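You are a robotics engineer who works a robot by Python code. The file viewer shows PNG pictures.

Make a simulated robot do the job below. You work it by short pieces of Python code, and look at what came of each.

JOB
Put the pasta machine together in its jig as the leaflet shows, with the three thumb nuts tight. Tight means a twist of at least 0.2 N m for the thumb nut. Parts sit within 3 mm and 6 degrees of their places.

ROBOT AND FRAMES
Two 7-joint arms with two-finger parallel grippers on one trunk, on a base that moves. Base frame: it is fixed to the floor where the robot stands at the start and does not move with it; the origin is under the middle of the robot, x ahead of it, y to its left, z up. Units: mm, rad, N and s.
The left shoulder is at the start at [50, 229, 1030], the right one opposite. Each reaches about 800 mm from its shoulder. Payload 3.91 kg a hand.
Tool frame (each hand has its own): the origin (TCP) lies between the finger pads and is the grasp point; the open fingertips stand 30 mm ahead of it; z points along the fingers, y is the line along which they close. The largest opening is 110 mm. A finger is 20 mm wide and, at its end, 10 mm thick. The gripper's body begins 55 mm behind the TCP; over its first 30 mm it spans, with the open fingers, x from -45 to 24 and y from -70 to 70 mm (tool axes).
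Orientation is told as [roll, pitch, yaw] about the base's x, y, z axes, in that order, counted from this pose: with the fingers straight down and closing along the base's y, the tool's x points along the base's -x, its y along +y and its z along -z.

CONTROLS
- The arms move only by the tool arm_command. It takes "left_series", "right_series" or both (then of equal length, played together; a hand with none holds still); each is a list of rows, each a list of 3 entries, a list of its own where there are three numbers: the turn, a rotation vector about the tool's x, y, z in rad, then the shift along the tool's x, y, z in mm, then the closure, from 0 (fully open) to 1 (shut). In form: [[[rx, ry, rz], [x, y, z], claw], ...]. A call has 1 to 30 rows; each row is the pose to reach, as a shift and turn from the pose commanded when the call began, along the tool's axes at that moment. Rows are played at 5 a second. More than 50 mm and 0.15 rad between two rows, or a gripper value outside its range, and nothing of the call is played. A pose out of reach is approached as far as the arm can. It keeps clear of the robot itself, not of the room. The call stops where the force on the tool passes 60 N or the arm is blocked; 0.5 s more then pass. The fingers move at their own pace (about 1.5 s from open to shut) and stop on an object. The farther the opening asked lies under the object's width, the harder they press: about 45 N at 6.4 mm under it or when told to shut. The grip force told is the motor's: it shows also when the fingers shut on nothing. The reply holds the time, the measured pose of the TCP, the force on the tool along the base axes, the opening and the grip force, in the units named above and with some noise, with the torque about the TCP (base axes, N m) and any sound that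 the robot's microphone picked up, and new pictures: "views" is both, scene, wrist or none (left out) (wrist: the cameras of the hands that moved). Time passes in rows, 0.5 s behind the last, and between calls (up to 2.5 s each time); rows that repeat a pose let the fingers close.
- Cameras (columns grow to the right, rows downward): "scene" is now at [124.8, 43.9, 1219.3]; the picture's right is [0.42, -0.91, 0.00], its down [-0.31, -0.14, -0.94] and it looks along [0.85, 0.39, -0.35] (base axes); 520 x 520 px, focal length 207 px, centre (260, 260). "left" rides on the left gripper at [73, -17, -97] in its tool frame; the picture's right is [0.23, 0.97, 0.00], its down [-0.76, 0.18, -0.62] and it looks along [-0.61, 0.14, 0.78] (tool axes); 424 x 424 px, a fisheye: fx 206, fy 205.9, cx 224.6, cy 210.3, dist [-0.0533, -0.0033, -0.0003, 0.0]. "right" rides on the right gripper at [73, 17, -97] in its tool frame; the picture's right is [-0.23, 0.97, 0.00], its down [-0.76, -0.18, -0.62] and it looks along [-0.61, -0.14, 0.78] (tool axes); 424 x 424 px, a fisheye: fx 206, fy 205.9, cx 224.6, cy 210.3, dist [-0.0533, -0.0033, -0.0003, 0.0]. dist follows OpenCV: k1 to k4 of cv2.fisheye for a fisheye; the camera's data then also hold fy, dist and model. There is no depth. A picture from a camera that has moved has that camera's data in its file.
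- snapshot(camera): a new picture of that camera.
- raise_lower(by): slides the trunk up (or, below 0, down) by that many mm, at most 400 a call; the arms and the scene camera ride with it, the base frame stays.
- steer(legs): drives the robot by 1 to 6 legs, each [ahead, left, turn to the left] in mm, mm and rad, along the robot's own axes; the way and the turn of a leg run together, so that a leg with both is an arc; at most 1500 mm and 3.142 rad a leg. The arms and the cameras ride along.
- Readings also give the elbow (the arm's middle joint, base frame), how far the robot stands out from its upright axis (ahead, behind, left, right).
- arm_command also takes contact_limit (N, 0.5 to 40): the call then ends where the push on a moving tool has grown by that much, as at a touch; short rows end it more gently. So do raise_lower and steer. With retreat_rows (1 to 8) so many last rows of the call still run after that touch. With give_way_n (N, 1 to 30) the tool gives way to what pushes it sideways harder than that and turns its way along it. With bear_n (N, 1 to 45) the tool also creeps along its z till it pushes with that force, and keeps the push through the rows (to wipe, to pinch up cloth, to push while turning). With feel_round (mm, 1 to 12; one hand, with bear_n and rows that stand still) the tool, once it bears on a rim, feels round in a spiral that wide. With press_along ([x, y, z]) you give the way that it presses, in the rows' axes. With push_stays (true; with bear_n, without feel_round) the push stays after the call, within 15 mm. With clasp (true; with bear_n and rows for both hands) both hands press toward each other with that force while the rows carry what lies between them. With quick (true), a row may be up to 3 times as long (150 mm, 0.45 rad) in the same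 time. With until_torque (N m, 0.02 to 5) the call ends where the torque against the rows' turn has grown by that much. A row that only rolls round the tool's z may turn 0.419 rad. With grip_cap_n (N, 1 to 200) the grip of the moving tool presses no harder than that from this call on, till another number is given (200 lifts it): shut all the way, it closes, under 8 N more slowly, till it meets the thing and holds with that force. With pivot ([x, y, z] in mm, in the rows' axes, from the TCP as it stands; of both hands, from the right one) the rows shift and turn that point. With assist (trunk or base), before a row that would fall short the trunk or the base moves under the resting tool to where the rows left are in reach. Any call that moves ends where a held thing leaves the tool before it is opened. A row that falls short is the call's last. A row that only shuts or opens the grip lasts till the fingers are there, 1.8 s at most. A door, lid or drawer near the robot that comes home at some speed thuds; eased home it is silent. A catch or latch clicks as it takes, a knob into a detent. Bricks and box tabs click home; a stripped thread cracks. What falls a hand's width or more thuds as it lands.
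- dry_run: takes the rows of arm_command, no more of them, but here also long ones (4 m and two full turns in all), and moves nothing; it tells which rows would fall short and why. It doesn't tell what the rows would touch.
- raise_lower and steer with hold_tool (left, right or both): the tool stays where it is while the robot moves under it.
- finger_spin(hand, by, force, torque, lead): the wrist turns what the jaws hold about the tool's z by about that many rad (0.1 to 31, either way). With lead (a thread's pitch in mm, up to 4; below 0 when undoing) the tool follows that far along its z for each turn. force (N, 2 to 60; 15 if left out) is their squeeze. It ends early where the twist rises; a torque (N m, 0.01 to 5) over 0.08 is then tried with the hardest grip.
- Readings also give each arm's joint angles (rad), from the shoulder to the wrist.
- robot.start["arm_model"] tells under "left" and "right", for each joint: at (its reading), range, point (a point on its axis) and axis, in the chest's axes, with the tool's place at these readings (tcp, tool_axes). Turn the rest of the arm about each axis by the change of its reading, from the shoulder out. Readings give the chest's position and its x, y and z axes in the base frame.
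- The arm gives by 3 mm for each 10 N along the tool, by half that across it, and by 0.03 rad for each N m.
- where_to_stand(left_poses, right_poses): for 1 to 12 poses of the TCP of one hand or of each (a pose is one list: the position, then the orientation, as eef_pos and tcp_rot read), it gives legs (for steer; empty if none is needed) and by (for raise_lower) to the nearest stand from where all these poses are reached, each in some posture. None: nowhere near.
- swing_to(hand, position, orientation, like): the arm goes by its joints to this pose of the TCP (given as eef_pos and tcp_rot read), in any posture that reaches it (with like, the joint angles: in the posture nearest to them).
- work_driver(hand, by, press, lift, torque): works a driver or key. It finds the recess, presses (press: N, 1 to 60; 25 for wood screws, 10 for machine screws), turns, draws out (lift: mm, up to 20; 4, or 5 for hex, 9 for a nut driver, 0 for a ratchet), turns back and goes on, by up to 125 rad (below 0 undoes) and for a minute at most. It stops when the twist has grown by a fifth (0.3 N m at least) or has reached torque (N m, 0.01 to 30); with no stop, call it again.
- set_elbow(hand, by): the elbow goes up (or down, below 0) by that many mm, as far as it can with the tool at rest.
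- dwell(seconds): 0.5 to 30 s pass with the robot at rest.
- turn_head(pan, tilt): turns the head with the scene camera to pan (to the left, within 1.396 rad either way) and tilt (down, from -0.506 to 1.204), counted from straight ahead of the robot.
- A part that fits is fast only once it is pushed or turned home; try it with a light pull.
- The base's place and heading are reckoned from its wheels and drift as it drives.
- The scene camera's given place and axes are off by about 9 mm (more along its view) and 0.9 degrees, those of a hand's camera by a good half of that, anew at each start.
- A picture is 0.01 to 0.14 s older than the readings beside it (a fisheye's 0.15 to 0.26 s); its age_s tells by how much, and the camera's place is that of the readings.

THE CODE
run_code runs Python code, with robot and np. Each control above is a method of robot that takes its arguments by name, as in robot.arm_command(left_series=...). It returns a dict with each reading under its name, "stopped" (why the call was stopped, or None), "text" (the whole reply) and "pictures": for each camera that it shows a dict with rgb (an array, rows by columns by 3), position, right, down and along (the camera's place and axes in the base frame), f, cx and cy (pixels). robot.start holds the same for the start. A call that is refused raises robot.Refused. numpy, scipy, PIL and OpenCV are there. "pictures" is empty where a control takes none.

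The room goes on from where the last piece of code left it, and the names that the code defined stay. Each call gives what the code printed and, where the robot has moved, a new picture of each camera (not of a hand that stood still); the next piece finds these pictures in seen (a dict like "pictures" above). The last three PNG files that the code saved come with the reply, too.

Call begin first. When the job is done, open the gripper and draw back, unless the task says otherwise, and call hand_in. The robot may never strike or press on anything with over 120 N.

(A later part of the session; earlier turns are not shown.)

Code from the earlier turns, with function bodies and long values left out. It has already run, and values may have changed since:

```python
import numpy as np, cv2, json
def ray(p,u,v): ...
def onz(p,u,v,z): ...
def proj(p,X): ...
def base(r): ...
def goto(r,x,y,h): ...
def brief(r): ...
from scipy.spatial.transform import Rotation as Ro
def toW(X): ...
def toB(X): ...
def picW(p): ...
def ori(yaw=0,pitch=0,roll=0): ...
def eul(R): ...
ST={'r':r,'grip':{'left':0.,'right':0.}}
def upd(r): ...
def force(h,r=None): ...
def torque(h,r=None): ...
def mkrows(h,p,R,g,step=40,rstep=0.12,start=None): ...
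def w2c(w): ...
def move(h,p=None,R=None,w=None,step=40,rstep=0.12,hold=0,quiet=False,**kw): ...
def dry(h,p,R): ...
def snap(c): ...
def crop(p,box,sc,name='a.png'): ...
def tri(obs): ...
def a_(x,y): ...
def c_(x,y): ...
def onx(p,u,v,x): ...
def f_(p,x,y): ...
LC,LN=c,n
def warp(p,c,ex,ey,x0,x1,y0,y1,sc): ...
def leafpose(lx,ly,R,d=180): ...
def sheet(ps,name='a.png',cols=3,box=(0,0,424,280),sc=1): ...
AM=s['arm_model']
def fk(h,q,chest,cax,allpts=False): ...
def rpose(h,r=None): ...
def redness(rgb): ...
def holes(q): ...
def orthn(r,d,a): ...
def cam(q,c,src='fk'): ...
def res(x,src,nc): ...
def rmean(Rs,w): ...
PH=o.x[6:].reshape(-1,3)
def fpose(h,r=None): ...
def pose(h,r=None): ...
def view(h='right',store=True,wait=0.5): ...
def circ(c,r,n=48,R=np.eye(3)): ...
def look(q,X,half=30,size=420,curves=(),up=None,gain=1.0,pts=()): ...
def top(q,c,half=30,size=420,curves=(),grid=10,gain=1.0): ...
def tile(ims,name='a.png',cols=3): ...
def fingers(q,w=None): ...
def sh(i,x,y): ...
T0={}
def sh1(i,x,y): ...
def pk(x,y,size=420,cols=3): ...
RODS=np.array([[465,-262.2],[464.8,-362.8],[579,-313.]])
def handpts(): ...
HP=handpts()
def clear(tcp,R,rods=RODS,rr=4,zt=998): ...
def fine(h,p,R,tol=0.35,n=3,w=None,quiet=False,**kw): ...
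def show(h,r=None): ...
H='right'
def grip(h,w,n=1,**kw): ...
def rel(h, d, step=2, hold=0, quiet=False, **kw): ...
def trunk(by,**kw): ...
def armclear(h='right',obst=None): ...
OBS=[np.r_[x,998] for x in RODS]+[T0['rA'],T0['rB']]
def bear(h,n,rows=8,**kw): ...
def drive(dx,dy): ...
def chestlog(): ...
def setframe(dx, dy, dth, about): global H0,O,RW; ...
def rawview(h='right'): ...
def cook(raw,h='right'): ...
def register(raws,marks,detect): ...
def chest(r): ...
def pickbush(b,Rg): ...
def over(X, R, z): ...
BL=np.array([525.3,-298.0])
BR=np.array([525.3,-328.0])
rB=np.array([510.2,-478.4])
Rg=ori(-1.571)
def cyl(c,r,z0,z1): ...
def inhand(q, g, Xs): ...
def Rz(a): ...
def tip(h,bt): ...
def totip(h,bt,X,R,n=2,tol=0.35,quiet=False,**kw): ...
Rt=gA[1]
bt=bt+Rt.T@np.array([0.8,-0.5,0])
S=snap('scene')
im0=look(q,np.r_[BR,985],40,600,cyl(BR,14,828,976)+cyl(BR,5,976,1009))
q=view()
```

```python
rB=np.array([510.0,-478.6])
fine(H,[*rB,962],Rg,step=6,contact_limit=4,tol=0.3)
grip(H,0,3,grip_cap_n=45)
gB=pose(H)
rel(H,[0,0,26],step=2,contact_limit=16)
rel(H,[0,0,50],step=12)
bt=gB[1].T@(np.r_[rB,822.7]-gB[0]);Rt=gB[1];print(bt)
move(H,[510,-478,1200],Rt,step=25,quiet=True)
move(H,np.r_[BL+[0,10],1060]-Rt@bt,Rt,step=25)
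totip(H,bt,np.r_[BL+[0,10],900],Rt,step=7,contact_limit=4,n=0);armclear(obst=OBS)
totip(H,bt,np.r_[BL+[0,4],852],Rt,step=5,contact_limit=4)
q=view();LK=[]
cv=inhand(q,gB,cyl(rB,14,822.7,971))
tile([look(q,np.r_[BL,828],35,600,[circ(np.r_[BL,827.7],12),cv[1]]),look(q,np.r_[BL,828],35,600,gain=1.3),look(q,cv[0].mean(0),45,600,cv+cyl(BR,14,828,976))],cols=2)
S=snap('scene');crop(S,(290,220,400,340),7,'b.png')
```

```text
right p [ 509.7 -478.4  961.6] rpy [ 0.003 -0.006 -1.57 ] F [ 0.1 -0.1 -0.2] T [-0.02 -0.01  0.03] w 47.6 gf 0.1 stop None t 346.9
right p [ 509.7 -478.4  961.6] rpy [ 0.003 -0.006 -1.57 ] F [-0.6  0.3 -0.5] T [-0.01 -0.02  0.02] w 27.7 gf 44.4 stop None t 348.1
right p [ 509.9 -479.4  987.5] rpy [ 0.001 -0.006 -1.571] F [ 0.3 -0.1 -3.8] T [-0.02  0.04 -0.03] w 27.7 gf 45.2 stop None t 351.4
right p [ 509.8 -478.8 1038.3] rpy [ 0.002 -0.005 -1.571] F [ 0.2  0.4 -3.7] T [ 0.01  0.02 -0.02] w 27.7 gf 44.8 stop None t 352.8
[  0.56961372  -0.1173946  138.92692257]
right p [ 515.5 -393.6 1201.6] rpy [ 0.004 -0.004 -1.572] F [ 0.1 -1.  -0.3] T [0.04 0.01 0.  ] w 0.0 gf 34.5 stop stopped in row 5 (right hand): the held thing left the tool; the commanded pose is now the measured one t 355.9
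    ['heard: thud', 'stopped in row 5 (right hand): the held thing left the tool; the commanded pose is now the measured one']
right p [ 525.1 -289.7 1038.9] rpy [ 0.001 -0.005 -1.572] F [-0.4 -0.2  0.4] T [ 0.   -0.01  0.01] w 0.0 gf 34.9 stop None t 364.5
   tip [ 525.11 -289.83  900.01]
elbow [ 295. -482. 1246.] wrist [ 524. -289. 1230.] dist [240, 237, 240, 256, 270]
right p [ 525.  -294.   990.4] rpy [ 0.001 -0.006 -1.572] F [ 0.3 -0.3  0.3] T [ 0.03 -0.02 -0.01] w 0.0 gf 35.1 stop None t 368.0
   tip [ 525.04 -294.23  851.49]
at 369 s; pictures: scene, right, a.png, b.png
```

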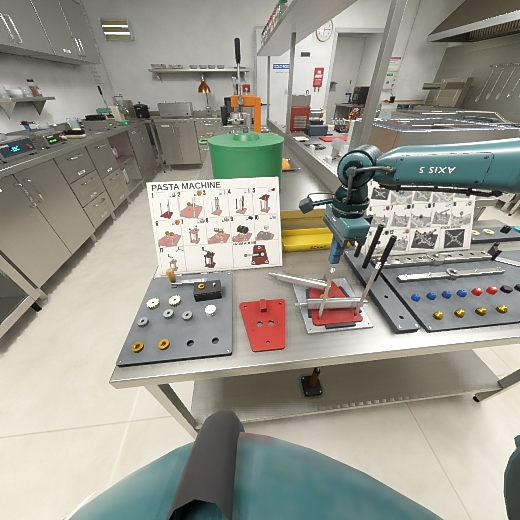

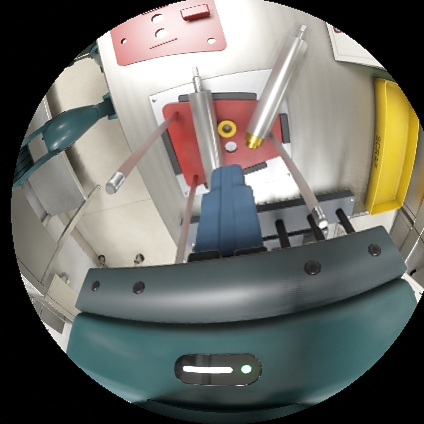

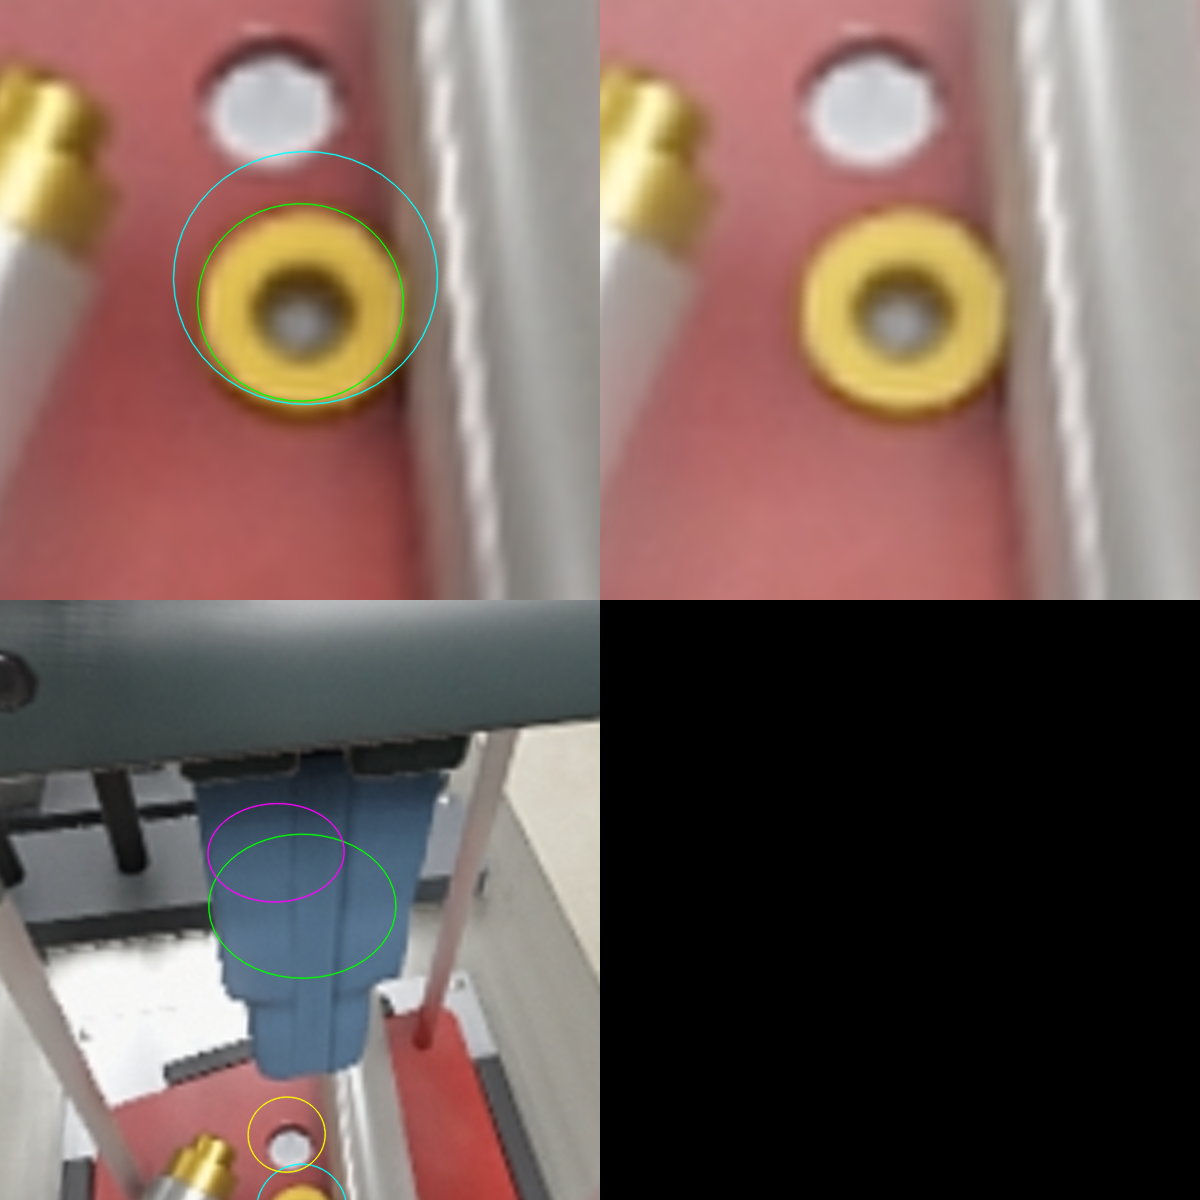

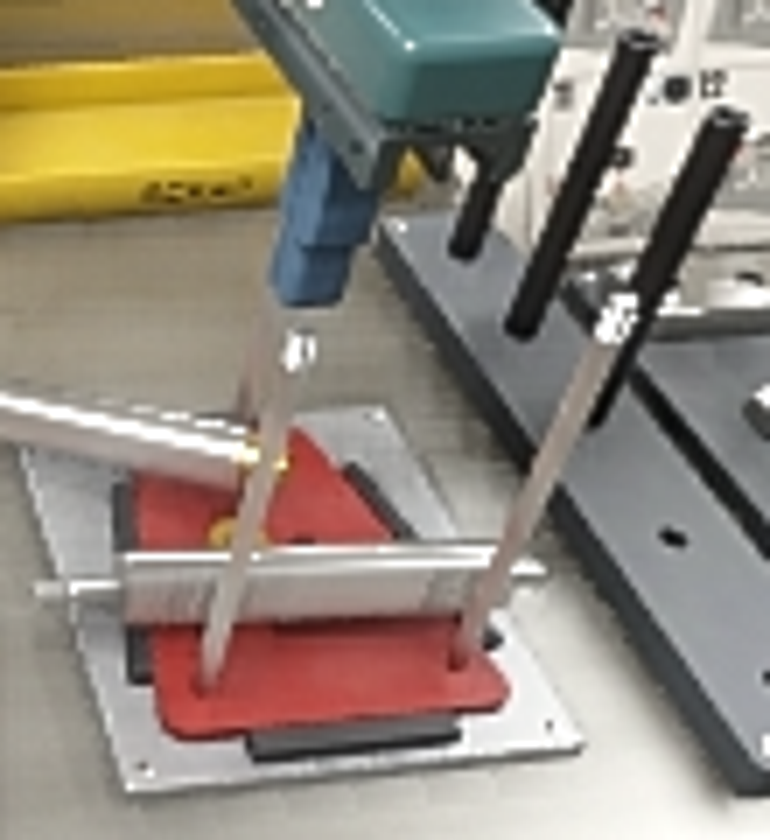

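```python
class Lost(Exception): pass
def upd(r):
    ST['r']=r
    if r.get('stopped') and 'left the tool' in r['stopped']: raise Lost(r['text'])
    if 'heard' in r['text']: print([l for l in r['text'].split('\n') if 'heard' in l])
    return r
move(H,[525,-294,1065],Rg,step=15)
C0=[]
for p_,R_ in [([530,-330,1055],ori(-1.57)),([560,-290,1055],ori(0)),([600,-220,1055],ori(-0.6)),([470,-290,1055],ori(-3.0))]:
    r=move(H,p_,R_,w=110,rstep=0.145,quiet=True);C0.append(view())
LK=[]
tile([top(q,[550,-270,832],160,640,grid=20) for q in C0],cols=2)
S=snap('scene');crop(S,(230,200,420,350),6,'b.png')
```

```text
right p [ 524.  -294.3 1065.4] rpy [ 0.002 -0.005 -1.571] F [ 0.7 -0.3 -0.1] T [ 0.05 -0.03  0.  ] w 0.0 gf 35.2 stop None t 369.9
at 381 s; pictures: scene, right, a.png, b.png
```

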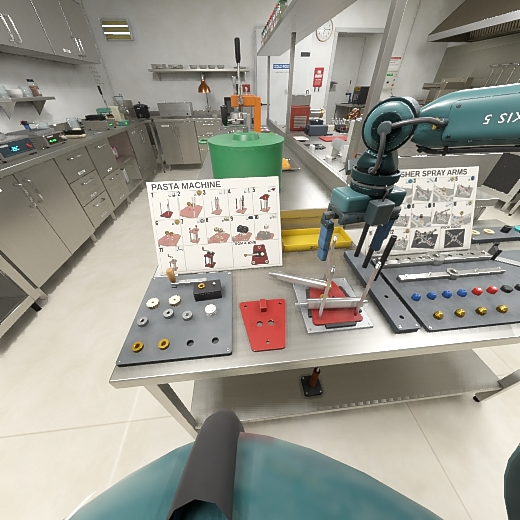

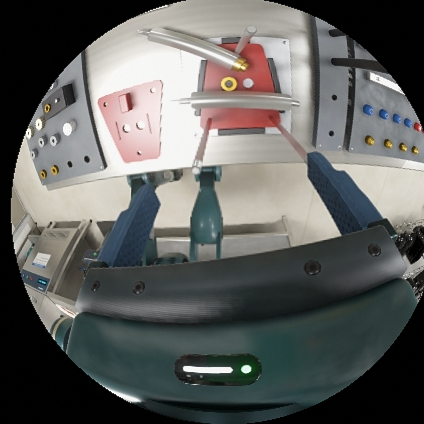

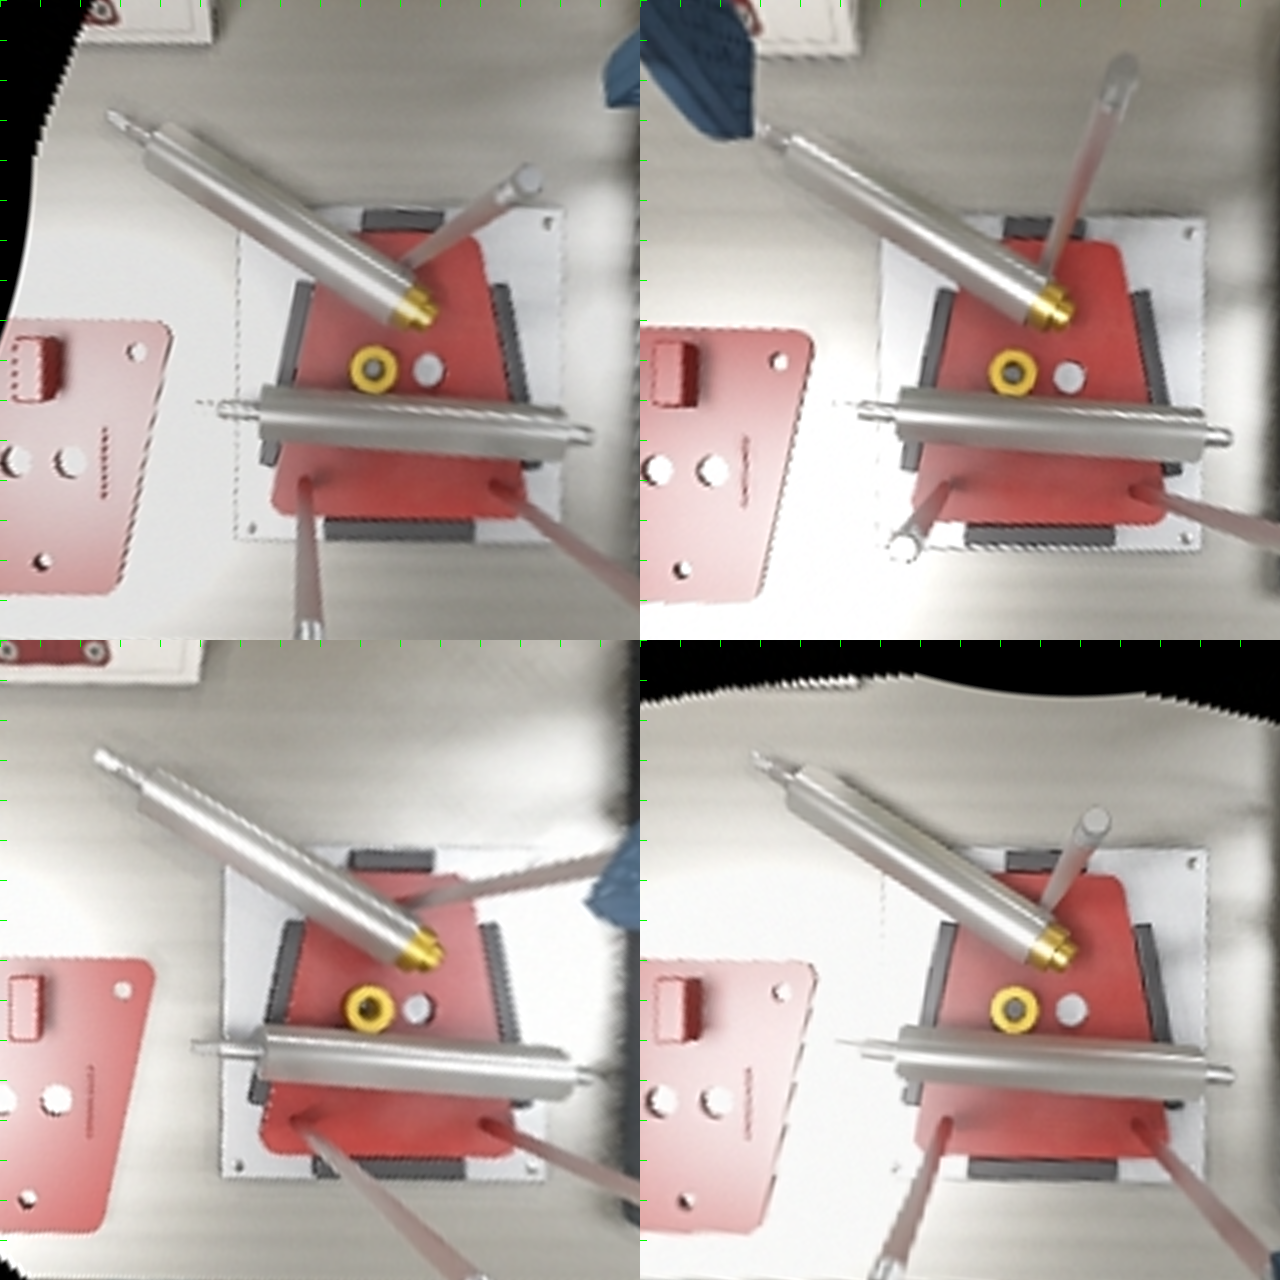

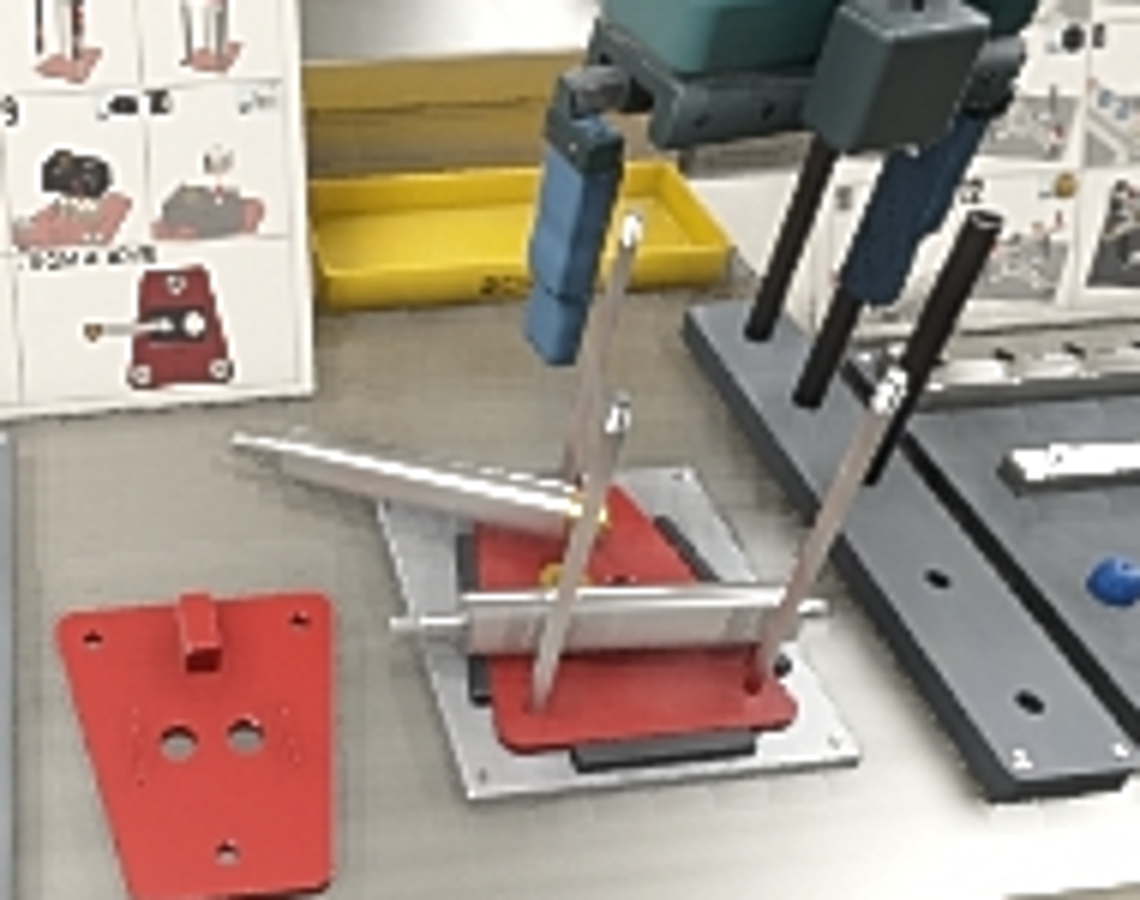

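```python
def pk2(l): return tri([pk(x,y,640,2) for x,y in l])
for n,l in dict(Xtip=[(110,115),(97,754),(755,755)],Xsh=[(155,143),(150,783),(798,781),(792,151)],Xb=[(432,319),(1069,319),(437,959),(1071,957)],Xbf=[(403,303),(1040,301),(408,942),(1042,939)],
   Ysh=[(262,410),(901,413),(266,1050),(901,1051)],Yb=[(565,434),(1203,435),(568,1074),(1204,1073)],Yt=[(594,436),(1232,437),(597,1076),(1234,1075)],Ytip=[(196,406),(833,408),(193,1046),(837,1045)],BL=[(373,369),(1013,372),(370,1008),(1014,1010)],HR=[(428,370),(1069,378),(418,1010),(1071,1009)]).items():
    X,e=pk2(l);T0[n]=X;print(n,X.round(1),e)
def rollcurves(Bt,a,bush=False):
    a=a/np.linalg.norm(a);u=np.cross(a,[0,0,1.]) if abs(a[2])<.9 else np.cross(a,[1.,0,0]);u/=np.linalg.norm(u);R=np.array([u,np.cross(a,u),a]).T
    c=[circ(Bt,14,R=R),circ(Bt+a*149,14,R=R),circ(Bt+a*183,3.5,R=R),circ(Bt-a*(17 if bush else 15),8 if bush else 5,R=R)]
    return c
def sil(q,Bt,a,r=14,L=149):
    a=a/np.linalg.norm(a);v=q['position']-Bt;v-=a*(v@a);D=np.linalg.norm(v);v/=D;u=np.cross(a,v)
    return [np.array([Bt+o,Bt+o+a*L]) for o in [r*(sg*u*np.sqrt(1-(r/D)**2)+v*r/D) for sg in(1,-1)]]
```

```text
Xtip [ 661.4 -157.4  806.6] [0.1, 0.1, 0.1]
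Xsh [ 641.5 -184.7  821.1] [0.3, 0.5, 0.9, 1.5]
Xb [ 550.3 -324.5  838.9] [0.1, 0.9, 0.3, 0.6]
Xbf [ 558.7 -310.1  839.6] [0.4, 0.8, 0.2, 0.8]
Ysh [ 504.8 -241.4  836. ] [0.4, 0.9, 0.6, 0.2]
Yb [ 493.4 -390.9  835.6] [0.1, 0.7, 0.3, 0.3]
Yt [ 492.4 -405.7  834.9] [0.0, 0.7, 0.3, 0.4]
Ytip [ 506.6 -206.8  828. ] [0.3, 0.8, 0.1, 0.5]
BL [ 525.  -297.1  826. ] [0.1, 0.3, 0.3, 0.2]
HR [ 523.7 -327.7  812.6] [0.2, 0.6, 0.3, 0.5]
at 381 s; pictures: none, as the robot has not moved
```

```python
def rows_path(h,poses,g=None):
    p0,Rc=pose(h);g=ST['grip'][h] if g is None else g
    return [[Ro.from_matrix(Rc.T@R).as_rotvec().tolist(),(Rc.T@(np.asarray(p_,float)-p0)).tolist(),g] for p_,R in poses]
def drypath(h,poses): return robot.dry_run(**{h+'_series':rows_path(h,poses)})['text']
def up(T,th,ps,bt_):
    R=ori(ps-np.pi,th);return np.asarray(T,float)-R@bt_,R
btX=np.array([-102,0,20.]);ZT=801.3
Pv=np.array([440,-182.])
def fullhand():
    P=[HP]
    for z in(-170,-190,-210): P.append(circ([0,0,z],45,40))
    g=np.stack(np.meshgrid([-10,0,10],[-30,-15,15,30],np.linspace(-50,30,9)),-1).reshape(-1,3);P.append(g)
    return np.concatenate(P)
FH=fullhand()
def clr(p_,R):
    X=p_+FH@R.T;Y=X[X[:,2]<1003]
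    d=np.linalg.norm(Y[:,None,:2]-RODS[None],axis=2).min(0)-4 if len(Y) else np.ones(3)*99
    return d.round(),round(X[:,2].min())
for psend in (0,0.35,0.7):
    path=[(np.array([600,-240,1050.]),ori(-2.16,-0.14)),(np.array([540,-170,1000.]),ori(-3.14,-0.14))]
    for th in np.linspace(0.1,np.pi/2,8):
        ps=-0.0+psend*max(0,(th-0.5)/(np.pi/2-0.5));path.append(up(np.r_[Pv,ZT+8*np.cos(th)+3],th,ps,btX))
    print(psend,drypath(H,path)[:600]);print([clr(*x) for x in path[2:]])
    path+=[up([410,-182,835],np.pi/2,psend,btX),up([405,-330,835],np.pi/2,0,btX),up([420,-477,860],np.pi/2,0,btX),up([510,-478,860],np.pi/2,0,btX),up([510,-478,806],np.pi/2,0,btX)]
    print('   ',drypath(H,path)[:600])
```

```text
0 right hand would fall short: row 9, 10 (row 9: joint 3, 5 at its end (1 is at the shoulder); short by 22.0 mm and 0.227 rad; another posture of the arm reaches the last pose; with assist the robot looks for a place from which the rows are in reach)
[(array([ 41., 125.,  72.]), 811), (array([ 21., 119.,  79.]), 830), (array([ 18., 119.,  93.]), 848), (array([ 18., 119., 108.]), 864), (array([ 19., 119., 116.]), 877), (array([ 39., 124., 127.]), 887), (array([ 46., 136., 142.]), 876), (array([ 48., 148., 160.]), 860)]
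    right hand would fall short: row 9, 10, 11, 12, 13, 14, 15 (row 9: joint 3, 5 at its end (1 is at the shoulder); short by 22.0 mm and 0.227 rad; another posture of the arm reaches the last pose; with assist the robot looks for a place from which the rows are in reach)
0.35 right hand would fall short: row 8, 9, 10 (row 8: joint 5 at its end (1 is at the shoulder); short by 20.0 mm and 0.209 rad; another posture of the arm reaches the last pose; with assist the robot looks for a place from which the rows are in reach)
[(array([ 41., 125.,  72.]), 811), (array([ 21., 119.,  79.]), 830), (array([ 18., 119.,  93.]), 848), (array([ 20., 120., 112.]), 864), (array([ 21., 120., 124.]), 877), (array([ 28., 120., 134.]), 887), (array([ 47., 120., 145.]), 876), (array([ 50., 120., 156.]), 860)]
    right hand would fall short: row 8, 9, 10, 11, 12, 13, 14, 15 (row 8: joint 5 at its end (1 is at the shoulder); short by 20.0 mm and 0.209 rad; another posture of the arm reaches the last pose; with assist the robot looks for a place from which the rows are in reach)
0.7 right hand would fall short: row 8, 9, 10 (row 8: joint 5 at its end (1 is at the shoulder); short by 23.0 mm and 0.262 rad; another posture of the arm reaches the last pose; with assist the robot looks for a place from which the rows are in reach)
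[(array([ 41., 125.,  72.]), 811), (array([ 21., 119.,  79.]), 830), (array([ 19., 119.,  93.]), 848), (array([ 21., 120., 112.]), 864), (array([ 22., 118., 128.]), 877), (array([ 21., 113., 142.]), 887), (array([ 27., 104., 151.]), 876), (array([ 38.,  92., 156.]), 860)]
    right hand would fall short: row 8, 9, 10, 11, 12, 13, 14, 15 (row 8: joint 5 at its end (1 is at the shoulder); short by 23.0 mm and 0.262 rad; another posture of the arm reaches the last pose; with assist the robot looks for a place from which the rows are in reach)
at 381 s; pictures: scene
```

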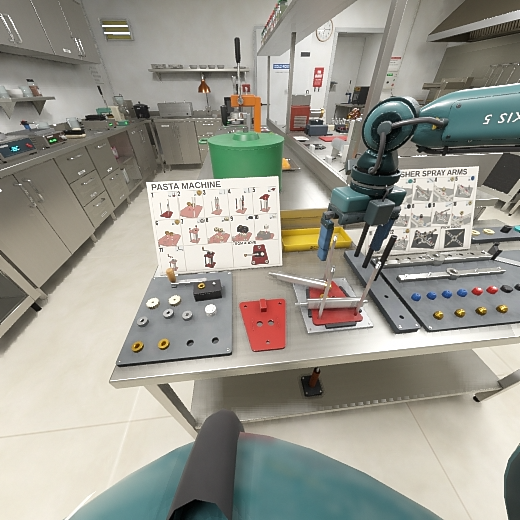

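```python
def kin(h,q,ch):  # ch: chest position in W (chest axes ~ W axes)
    m=AM[h];R=np.eye(3);t=np.zeros(3);ax=[];pt=[]
    for i in range(7):
        a=AXS[h][i];c=PTS[h][i];ax.append(R@a);pt.append(R@c+t)
        d=q[i]-m['at'][i];K=np.array([[0,-a[2],a[1]],[a[2],0,-a[0]],[-a[1],a[0],0]]);Rj=np.eye(3)+np.sin(d)*K+(1-np.cos(d))*K@K
        t=t+R@(c-Rj@c);R=R@Rj
    p_=R@m['tcp']+t;ax=np.array(ax);pt=np.array(pt)
    J=np.vstack([np.cross(ax,p_-pt).T/200,ax.T])
    return p_+ch,R@np.array(m['tool_axes']).T,J,pt+ch
AXS={h:np.array(AM[h]['axis'])/np.linalg.norm(AM[h]['axis'],axis=1)[:,None] for h in AM};PTS={h:np.array(AM[h]['point']) for h in AM}
LIM=np.array(AM['right']['range'])
def ik(h,q,p_,R,ch,it=40,mid=0.0):
    q=np.array(q,float)
    for k in range(it):
        a,A,J,_=kin(h,q,ch);e=np.r_[(p_-a)/200,Ro.from_matrix(R@A.T).as_rotvec()]
        if np.linalg.norm(e)<1e-3 and k>2:break
        e*=min(1,0.3/max(np.linalg.norm(e),1e-9))
        Jp=J.T@np.linalg.inv(J@J.T+1e-4*np.eye(6));dq=Jp@e
        push=np.clip(LIM[:,0]+0.25-q,0,None)-np.clip(q-LIM[:,1]+0.25,0,None)
        dq+=(np.eye(7)-Jp@J)@push*0.5
        q=np.clip(q+dq,LIM[:,0],LIM[:,1])
    a,A,J,pt=kin(h,q,ch);return q,np.linalg.norm(a-p_)+200*Ro.from_matrix(R@A.T).magnitude(),pt
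def simpath(h,q,path,ch,verbose=True):
    p0,R0_,_,_=kin(h,q,ch);worst=0
    for p_,R in path:
        rv=Ro.from_matrix(R0_.T@R).as_rotvec();n=max(1,int(max(np.linalg.norm(p_-p0)/40,np.linalg.norm(rv)/.15)))
        for i in range(1,n+1):
            q,e,pt=ik(h,q,p0+(p_-p0)*i/n,R0_@Ro.from_rotvec(rv*i/n).as_matrix(),ch);worst=max(worst,e)
        p0,R0_=p_,R
        if verbose: print(p_.round(),q.round(2),round(e,1),'el',pt[3].round())
    return q,worst
chW=toW(ST['r']['chest position']);q0=np.array(ST['r']['right_joint angles']);print(chW,q0)
qf=q0.copy();qf[4]+=np.pi;qf[5]*=-1;qf[6]-=np.pi
def plan(psend):
    path=[(np.array([600,-240,1050.]),ori(-2.16,-0.14)),(np.array([607,-238,845.]),ori(-2.16,-0.14)),(np.array([600,-200,1000.]),ori(-2.16,-0.14)),(np.array([540,-170,1000.]),ori(-3.14,-0.14))]
    for th in np.linspace(0.1,np.pi/2,6):
        ps=-0.0+psend*max(0,(th-0.5)/(np.pi/2-0.5));path.append(up(np.r_[Pv,ZT+8*np.cos(th)+3],th,ps,btX))
    return path+[up([410,-182,835],np.pi/2,psend,btX),up([405,-330,835],np.pi/2,0,btX),up([420,-477,860],np.pi/2,0,btX),up([510,-478,860],np.pi/2,0,btX),up([510,-478,806],np.pi/2,0,btX)]
simpath(H,qf,plan(0.2),chW)
print();simpath(H,qf,plan(0.2),chW+[-50,0,-60])
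```

```text
[  34.11786464  -57.4836901  1130.        ] [ 2.316  0.789 -2.173  1.819 -1.087  1.436  0.688]
[ 600. -240. 1050.] [ 1.79  0.4  -1.6   1.06  1.67 -1.85 -3.  ] 90.9 el [ 371. -388. 1192.]
[ 607. -238.  845.] [ 1.48  0.37 -1.76  1.03  1.57 -1.47 -3.  ] 90.4 el [ 379. -380. 1100.]
[ 600. -200. 1000.] [ 1.68  0.33 -1.57  1.07  1.61 -1.79 -3.  ] 75.3 el [ 382. -367. 1162.]
[ 540. -170. 1000.] [ 1.68  0.43 -1.55  1.36  1.76 -1.74 -2.2 ] 0.0 el [ 372. -398. 1161.]
[ 539. -182.  842.] [ 1.45  0.54 -1.71  1.57  1.37 -1.32 -2.07] 0.0 el [ 358. -428. 1093.]
[ 526. -182.  869.] [ 1.51  0.64 -1.77  1.88  1.05 -1.26 -1.78] 0.0 el [ 344. -455. 1109.]
[ 506. -180.  891.] [ 1.51  0.7  -1.84  2.13  0.66 -1.3  -1.53] 0.0 el [ 333. -471. 1110.]
[ 480. -178.  905.] [ 1.45  0.74 -1.93  2.31  0.19 -1.41 -1.36] 0.0 el [ 323. -481. 1094.]
[ 450. -180.  910.] [ 1.34  0.76 -2.08  2.39 -0.33 -1.54 -1.26] 0.0 el [ 312. -487. 1066.]
[ 420. -186.  906.] [ 1.21  0.75 -2.24  2.33 -0.86 -1.66 -1.18] 0.0 el [ 301. -487. 1034.]
[ 390. -186.  937.] [ 1.21  0.77 -2.25  2.48 -0.88 -1.74 -1.28] 0.0 el [ 298. -491. 1037.]
[ 385. -330.  937.] [ 1.25  1.35 -2.34  2.51 -1.07 -1.48 -1.09] 0.0 el [ 158. -586. 1091.]
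[ 400. -477.  962.] [ 1.41  1.94 -2.18  2.31 -1.3  -0.75 -0.64] 0.0 el [ -13. -581. 1134.]
[ 490. -478.  962.] [ 1.5   1.66 -2.13  2.12 -1.04 -0.75 -0.73] 0.0 el [  74. -597. 1120.]
[ 490. -478.  908.] [ 1.42  1.52 -2.24  2.   -1.15 -0.93 -0.6 ] 0.0 el [ 114. -595. 1113.]

[ 600. -240. 1050.] [ 1.88  0.05 -1.75  0.33  1.73 -1.92 -3.  ] 172.6 el [ 331. -281. 1162.]
[ 607. -238.  845.] [ 1.54  0.18 -1.67  0.62  1.57 -1.6  -3.  ] 136.8 el [ 342. -324. 1058.]
[ 600. -200. 1000.] [ 1.79  0.05 -1.66  0.47  1.67 -1.85 -3.  ] 142.3 el [ 337. -282. 1137.]
[ 540. -170. 1000.] [ 1.85  0.26 -1.7   0.98  1.91 -1.78 -2.42] 0.0 el [ 328. -349. 1151.]
[ 539. -182.  842.] [ 1.66  0.44 -1.84  1.36  1.62 -1.3  -2.22] 0.0 el [ 322. -400. 1090.]
[ 526. -182.  869.] [ 1.76  0.55 -1.9   1.7   1.32 -1.17 -1.91] 0.0 el [ 304. -433. 1116.]
[ 506. -180.  891.] [ 1.82  0.63 -1.97  1.98  0.93 -1.14 -1.6 ] 0.0 el [ 289. -454. 1127.]
[ 480. -178.  905.] [ 1.8   0.69 -2.04  2.21  0.47 -1.24 -1.35] 0.0 el [ 280. -470. 1118.]
[ 450. -180.  910.] [ 1.7   0.73 -2.15  2.36 -0.04 -1.41 -1.19] 0.0 el [ 276. -480. 1090.]
[ 420. -186.  906.] [ 1.55  0.74 -2.29  2.37 -0.58 -1.58 -1.1 ] 0.0 el [ 273. -484. 1052.]
[ 390. -186.  937.] [ 1.59  0.76 -2.27  2.51 -0.54 -1.66 -1.18] 3.5 el [ 269. -489. 1062.]
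[ 385. -330.  937.] [ 1.59  1.4  -2.32  2.51 -0.74 -1.31 -1.18] 28.2 el [ 102. -589. 1058.]
[ 400. -477.  962.] [ 1.77  1.95 -2.16  2.32 -0.81 -0.49 -1.04] 0.0 el [ -62. -580. 1039.]
[ 490. -478.  962.] [ 1.82  1.61 -2.2   2.07 -0.72 -0.59 -0.97] 0.0 el [  42. -597. 1060.]
[ 490. -478.  908.] [ 1.74  1.51 -2.31  1.99 -0.94 -0.74 -0.73] 0.0 el [  70. -595. 1062.]
at 381 s; pictures: none, as the robot has not moved
```

```python
def plan2(Pv,ps0,ps1,psr,zt=815.8):
    path=[(np.array([600,-240,1050.]),ori(-2.16,-0.14)),(np.array([607,-238,845.]),ori(-2.16,-0.14)),(np.array([600,-200,1000.]),ori(-2.16,-0.14)),(np.array([500,60,1000.]),ori(ps0-np.pi,-0.14))]
    for th in np.linspace(0.1,np.pi/2,5):
        ps=ps0+(ps1-ps0)*max(0,(th-0.3)/(np.pi/2-0.3));path.append(up(np.r_[Pv,zt+8*np.cos(th)+3],th,ps,btX))
    return path+[up([420,Pv[1],860],np.pi/2,ps1,btX),up([405,-150,860],np.pi/2,(ps1+psr)/2,btX),up([405,-330,860],np.pi/2,psr,btX),up([420,-477,860],np.pi/2,psr,btX),up([510,-478,860],np.pi/2,psr,btX),up([510,-478,806],np.pi/2,psr,btX)]
for ch in ([34,90,1070],[34,90,1000]):
    print(ch);simpath(H,q0,plan2(np.array([470,20.]),1.4,1.2,0.5),np.array(ch,float))
```

```text
[34, 90, 1070]
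[ 600. -240. 1050.] [ 2.11  0.55 -2.1   0.94 -1.17  1.77 -0.71] 0.0 el [ 324. -286. 1201.]
[ 607. -238.  845.] [ 1.79  0.6  -2.17  1.08 -1.25  1.37 -0.6 ] 0.0 el [ 346. -300. 1118.]
[ 600. -200. 1000.] [ 2.05  0.54 -2.1   1.07 -1.16  1.66 -0.57] 0.0 el [ 333. -283. 1188.]
[ 500.   60. 1000.] [ 2.1   0.17 -1.93  1.41 -1.05  1.57 -0.29] 0.0 el [ 355. -173. 1219.]
[487. 118. 857.] [ 1.85  0.14 -2.    1.54 -1.25  1.11 -0.13] 0.0 el [ 384. -165. 1148.]
[486. 100. 890.] [ 1.84  0.44 -1.94  1.78 -1.31  0.82 -0.14] 0.0 el [ 364. -253. 1140.]
[484.  72. 913.] [ 1.75  0.73 -1.88  1.96 -1.36  0.52 -0.21] 0.0 el [ 325. -331. 1107.]
[476.  37. 924.] [ 1.43  0.99 -1.67  2.07 -1.15  0.26 -0.64] 0.0 el [ 270. -387. 1042.]
[463.   1. 921.] [ 0.55  1.01 -0.88  2.07 -0.58  0.33 -1.52] 0.0 el [ 187. -394.  926.]
[413.   1. 962.] [ 0.56  1.17 -0.88  2.31 -0.57  0.2  -1.43] 0.0 el [ 166. -418.  962.]
[ 392. -165.  962.] [-1.01  1.14  0.7   2.35 -0.21  0.39 -1.79] 0.0 el [  -8. -426.  994.]
[ 387. -340.  962.] [-1.01  0.83  0.97  2.09 -0.46  0.61 -1.49] 0.0 el [ -76. -380.  956.]
[ 402. -487.  962.] [-0.81  1.02  0.96  1.48 -0.39  1.02 -1.54] 0.0 el [ -15. -412.  960.]
[ 492. -488.  962.] [-0.48  1.27  0.5   1.28 -0.2   0.93 -1.66] 0.0 el [  61. -438.  989.]
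[ 492. -488.  908.] [-0.33  1.23  0.26  1.19 -0.14  0.97 -1.8 ] 0.0 el [  70. -433.  970.]
[34, 90, 1000]
[ 600. -240. 1050.] [ 2.17  0.43 -2.13  0.7  -1.12  1.91 -0.83] 0.0 el [ 328. -253. 1155.]
[ 607. -238.  845.] [ 1.94  0.59 -2.21  1.08 -1.17  1.48 -0.63] 0.0 el [ 337. -297. 1086.]
[ 600. -200. 1000.] [ 2.15  0.46 -2.15  0.92 -1.08  1.78 -0.66] 0.0 el [ 329. -261. 1148.]
[ 500.   60. 1000.] [ 2.23  0.13 -1.94  1.28 -0.92  1.67 -0.39] 0.0 el [ 333. -161. 1184.]
[487. 118. 857.] [ 2.02  0.14 -2.    1.53 -1.07  1.17 -0.19] 0.0 el [ 366. -165. 1127.]
[486. 100. 890.] [ 2.01  0.44 -1.93  1.76 -1.11  0.89 -0.2 ] 0.0 el [ 348. -253. 1117.]
[484.  72. 913.] [ 1.93  0.73 -1.87  1.96 -1.15  0.6  -0.26] 0.0 el [ 314. -331. 1081.]
[476.  37. 924.] [ 1.69  1.   -1.74  2.1  -1.06  0.32 -0.52] 0.0 el [ 268. -389. 1018.]
[463.   1. 921.] [ 0.85  1.11 -1.03  2.16 -0.57  0.25 -1.31] 0.0 el [ 205. -409.  907.]
[413.   1. 962.] [ 1.01  1.26 -1.11  2.38 -0.59  0.14 -1.15] 0.0 el [ 182. -429.  948.]
[ 392. -165.  962.] [-1.03  1.14  0.99  2.43 -0.48  0.39 -1.27] 0.0 el [  -8. -428.  932.]
[ 387. -340.  962.] [-0.94  0.85  1.17  2.15 -0.69  0.65 -1.08] 0.0 el [ -65. -384.  882.]
[ 402. -487.  962.] [-0.76  1.04  1.13  1.54 -0.55  1.04 -1.27] 0.0 el [  -8. -415.  892.]
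[ 492. -488.  962.] [-0.55  1.3   0.74  1.34 -0.36  0.92 -1.42] 0.0 el [  60. -441.  932.]
[ 492. -488.  908.] [-0.48  1.26  0.56  1.3  -0.27  0.92 -1.59] 0.0 el [  60. -438.  918.]
at 381 s; pictures: none, as the robot has not moved
```

```python
move(H,[480,-250,1130],ori(-1.8),rstep=0.145,quiet=True)
drive(0,145);trunk(-50)
def regviews(poses,marks):
    raws=[]
    for p_,R_ in poses:
        move(H,p_,R_,w=110,rstep=0.145,quiet=True);chestlog();raws.append(rawview())
    return register(raws,marks,holes)
qs=regviews([([480,-120,1045],ori(-1.57)),([480,-110,925],ori(-1.57)),([490,-100,925],ori(-0.3)),([490,-130,1050],ori(-0.3)),([520,-300,1050],ori(-1.3)),([540,-250,1050],ori(-2.16))],PH[[0,1,2,3,4]])
print(toW(ST['r']['chest position']))
LK=[];tile([look(q,[525,-313,820],50,420,[circ(np.r_[BL,827.7],12),circ(np.r_[BR,818.3],8.3)]) for q in qs[3:]])
```

```text
{'clock': 385.5, 'robot x, y, heading': [1118.9, 26.7, 2.217], 'stopped': None}
trunk -50.0 [1119.1, 25.4, 1081.4] 1080.3157894736844 None
reg [2.07 2.37 6.36] 17 0.23
[  34.49069263   87.23981741 1080.1       ]
at 399 s; pictures: scene, right, left, a.png
```

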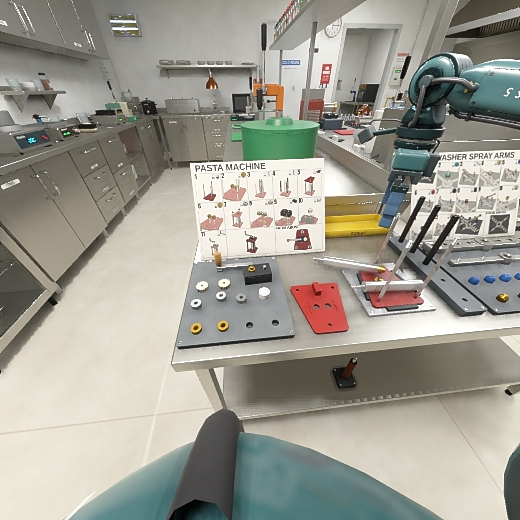

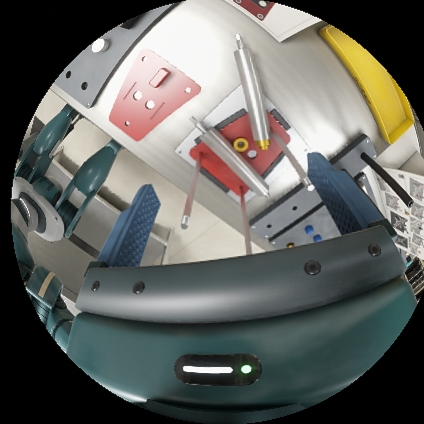

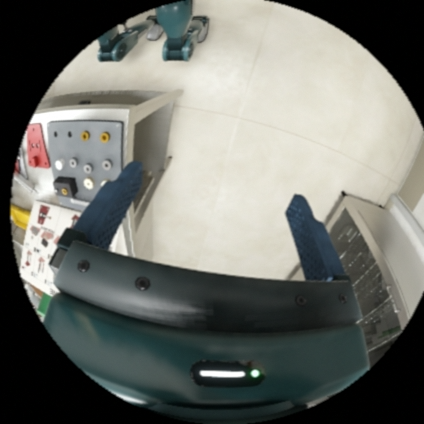

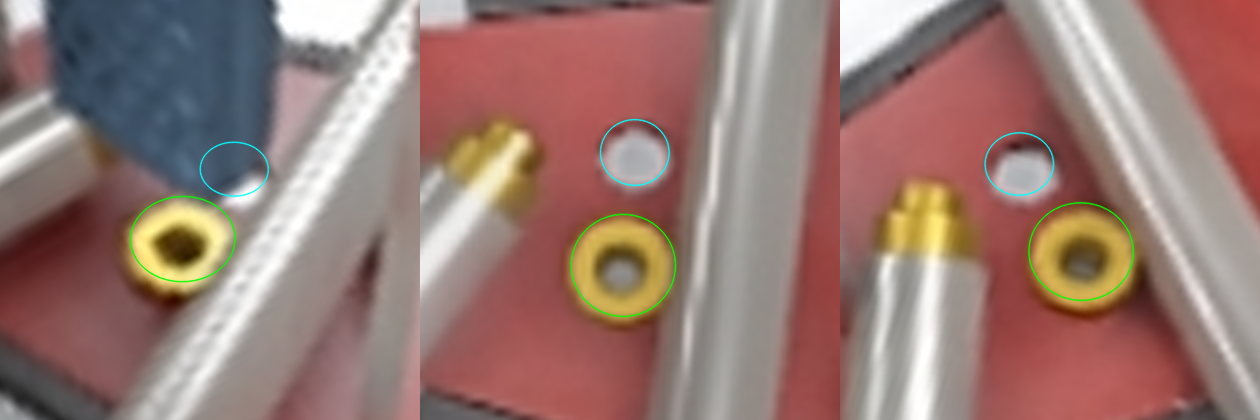

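```python
aX=np.array([111.1,167.1,-28]);aX/=np.linalg.norm(aX);BtX=np.array([559.6,-310.5,836.3])
psX=np.arctan2(aX[1],aX[0]);thX=np.arcsin(aX[2]);LEAN=0.26
RX=ori(psX-np.pi,thX-LEAN);G=BtX+aX*88;pX=G-RX@[0,0,20]
print(psX,thX,G,pX,RX[:,2])
for dz in (200,150,100,60,30,0): print(dz,clr(pX+[0,0,dz],RX))
print(drypath(H,[(pX+[0,0,200],RX),(pX+[0,0,60],RX),(pX,RX)]))
move(H,pX+[0,0,200],RX,w=48);armclear(obst=OBS[:3])
move(H,pX+[0,0,60],RX,step=6,contact_limit=4);armclear(obst=OBS[:3])
q=view();LK=[]
tile([look(q,BtX+aX*90,110,800,rollcurves(BtX,aX,True)+sil(q,BtX,aX))])
tile([look(q_,BtX+aX*90,110,640,rollcurves(BtX,aX,True)+sil(q_,BtX,aX)) for q_ in (qs[3],qs[4],C0[2],C0[3])],'b.png',2)
```

```text
0.9840376756119106 -0.1386422713861546 [ 607.85498228 -237.92207435  824.13852832] [ 612.15327467 -231.45722594  842.5703057 ] [-0.21491462 -0.32324242 -0.92158887]
200 (array([99., 99., 99.]), 1011)
150 (array([111., 167.,  61.]), 961)
100 (array([110., 167.,  61.]), 911)
60 (array([110., 167.,  61.]), 871)
30 (array([110., 167.,  61.]), 841)
0 (array([110., 167.,  61.]), 811)
every row is in reach
right p [ 612.  -232.1 1042.7] rpy [-0.    -0.402 -2.159] F [ 0.8  0.4 -0.7] T [-0.    0.01 -0.02] w 47.5 gf 0.0 stop None t 399.9
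elbow [ 360. -232. 1190.] wrist [ 653. -170. 1218.] dist [206, 248, 244]
right p [ 612.3 -231.3  901.9] rpy [-0.003 -0.395 -2.156] F [ 0.6  0.5 -0.7] T [ 0.04 -0.02 -0.01] w 47.5 gf 0.1 stop None t 405.8
elbow [ 369. -253. 1135.] wrist [ 653. -171. 1078.] dist [123, 181, 153]
at 406 s; pictures: scene, right, a.png, b.png
```

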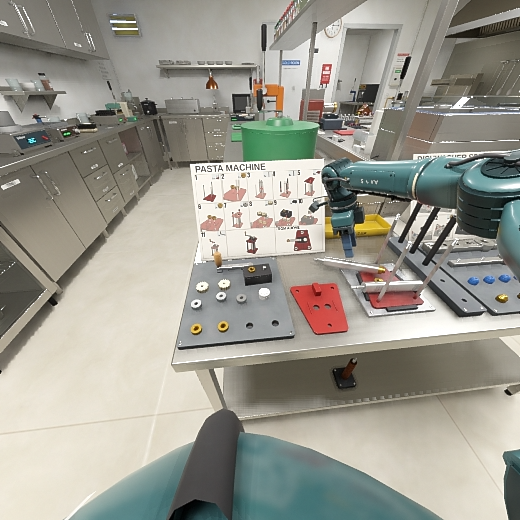

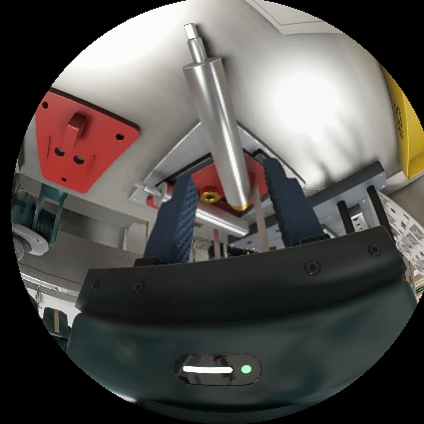

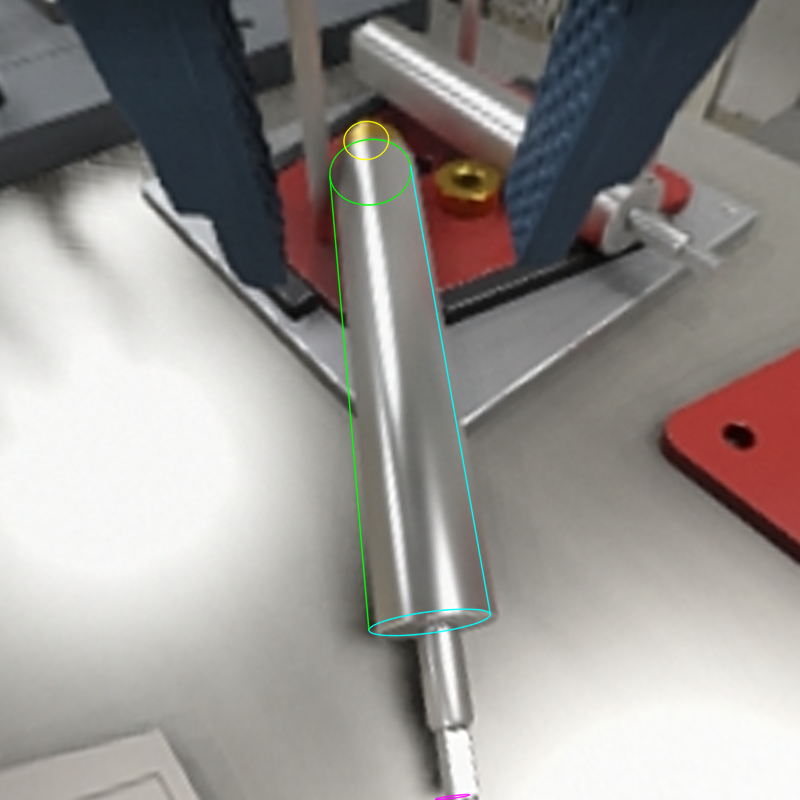

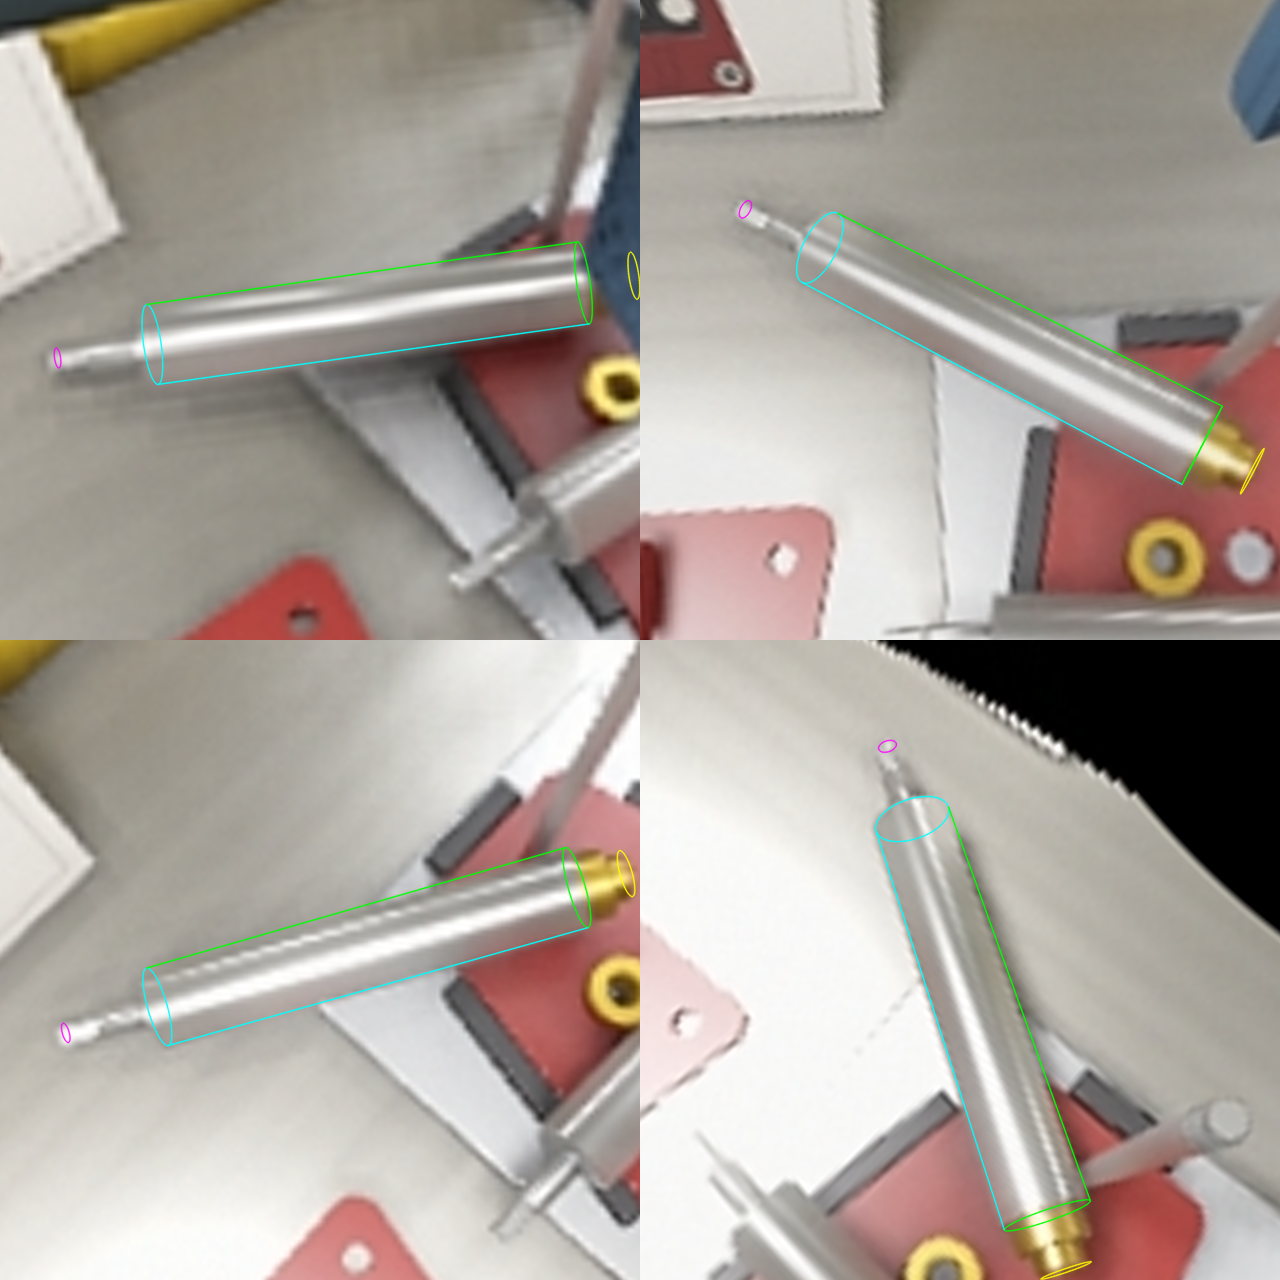

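```python
print('leaflet gap',((pX+FH@RX.T-LC)@LN).min())
r=fine(H,pX+[0,0,12],RX,step=5,contact_limit=3);armclear(obst=OBS[:3])
if not r['stopped']:
    r=fine(H,pX+[0,0,0.5],RX,step=1.2,contact_limit=3,n=1);armclear(obst=OBS[:3])
q=view();LK=[]
tile([look(q,BtX+aX*120,70,700,rollcurves(BtX,aX,True)+sil(q,BtX,aX))])
```

```text
leaflet gap 17.73779899801769
right p [ 611.7 -230.9  854.2] rpy [ 0.009 -0.398 -2.16 ] F [-0.8 -0.4  0.6] T [-0.02 -0.02 -0.02] w 47.5 gf 0.1 stop None t 410.5
elbow [ 373. -251. 1112.] wrist [ 650. -169. 1030.] dist [94, 163, 133]
right p [ 612.8 -230.2  842.9] rpy [-0.005 -0.394 -2.156] F [-0.2 -0.5 -0.2] T [-0.01 -0.01 -0.02] w 47.5 gf 0.0 stop None t 413.5
elbow [ 375. -247. 1103.] wrist [ 653. -169. 1019.] dist [87, 160, 129]
at 414 s; pictures: scene, right, a.png
```

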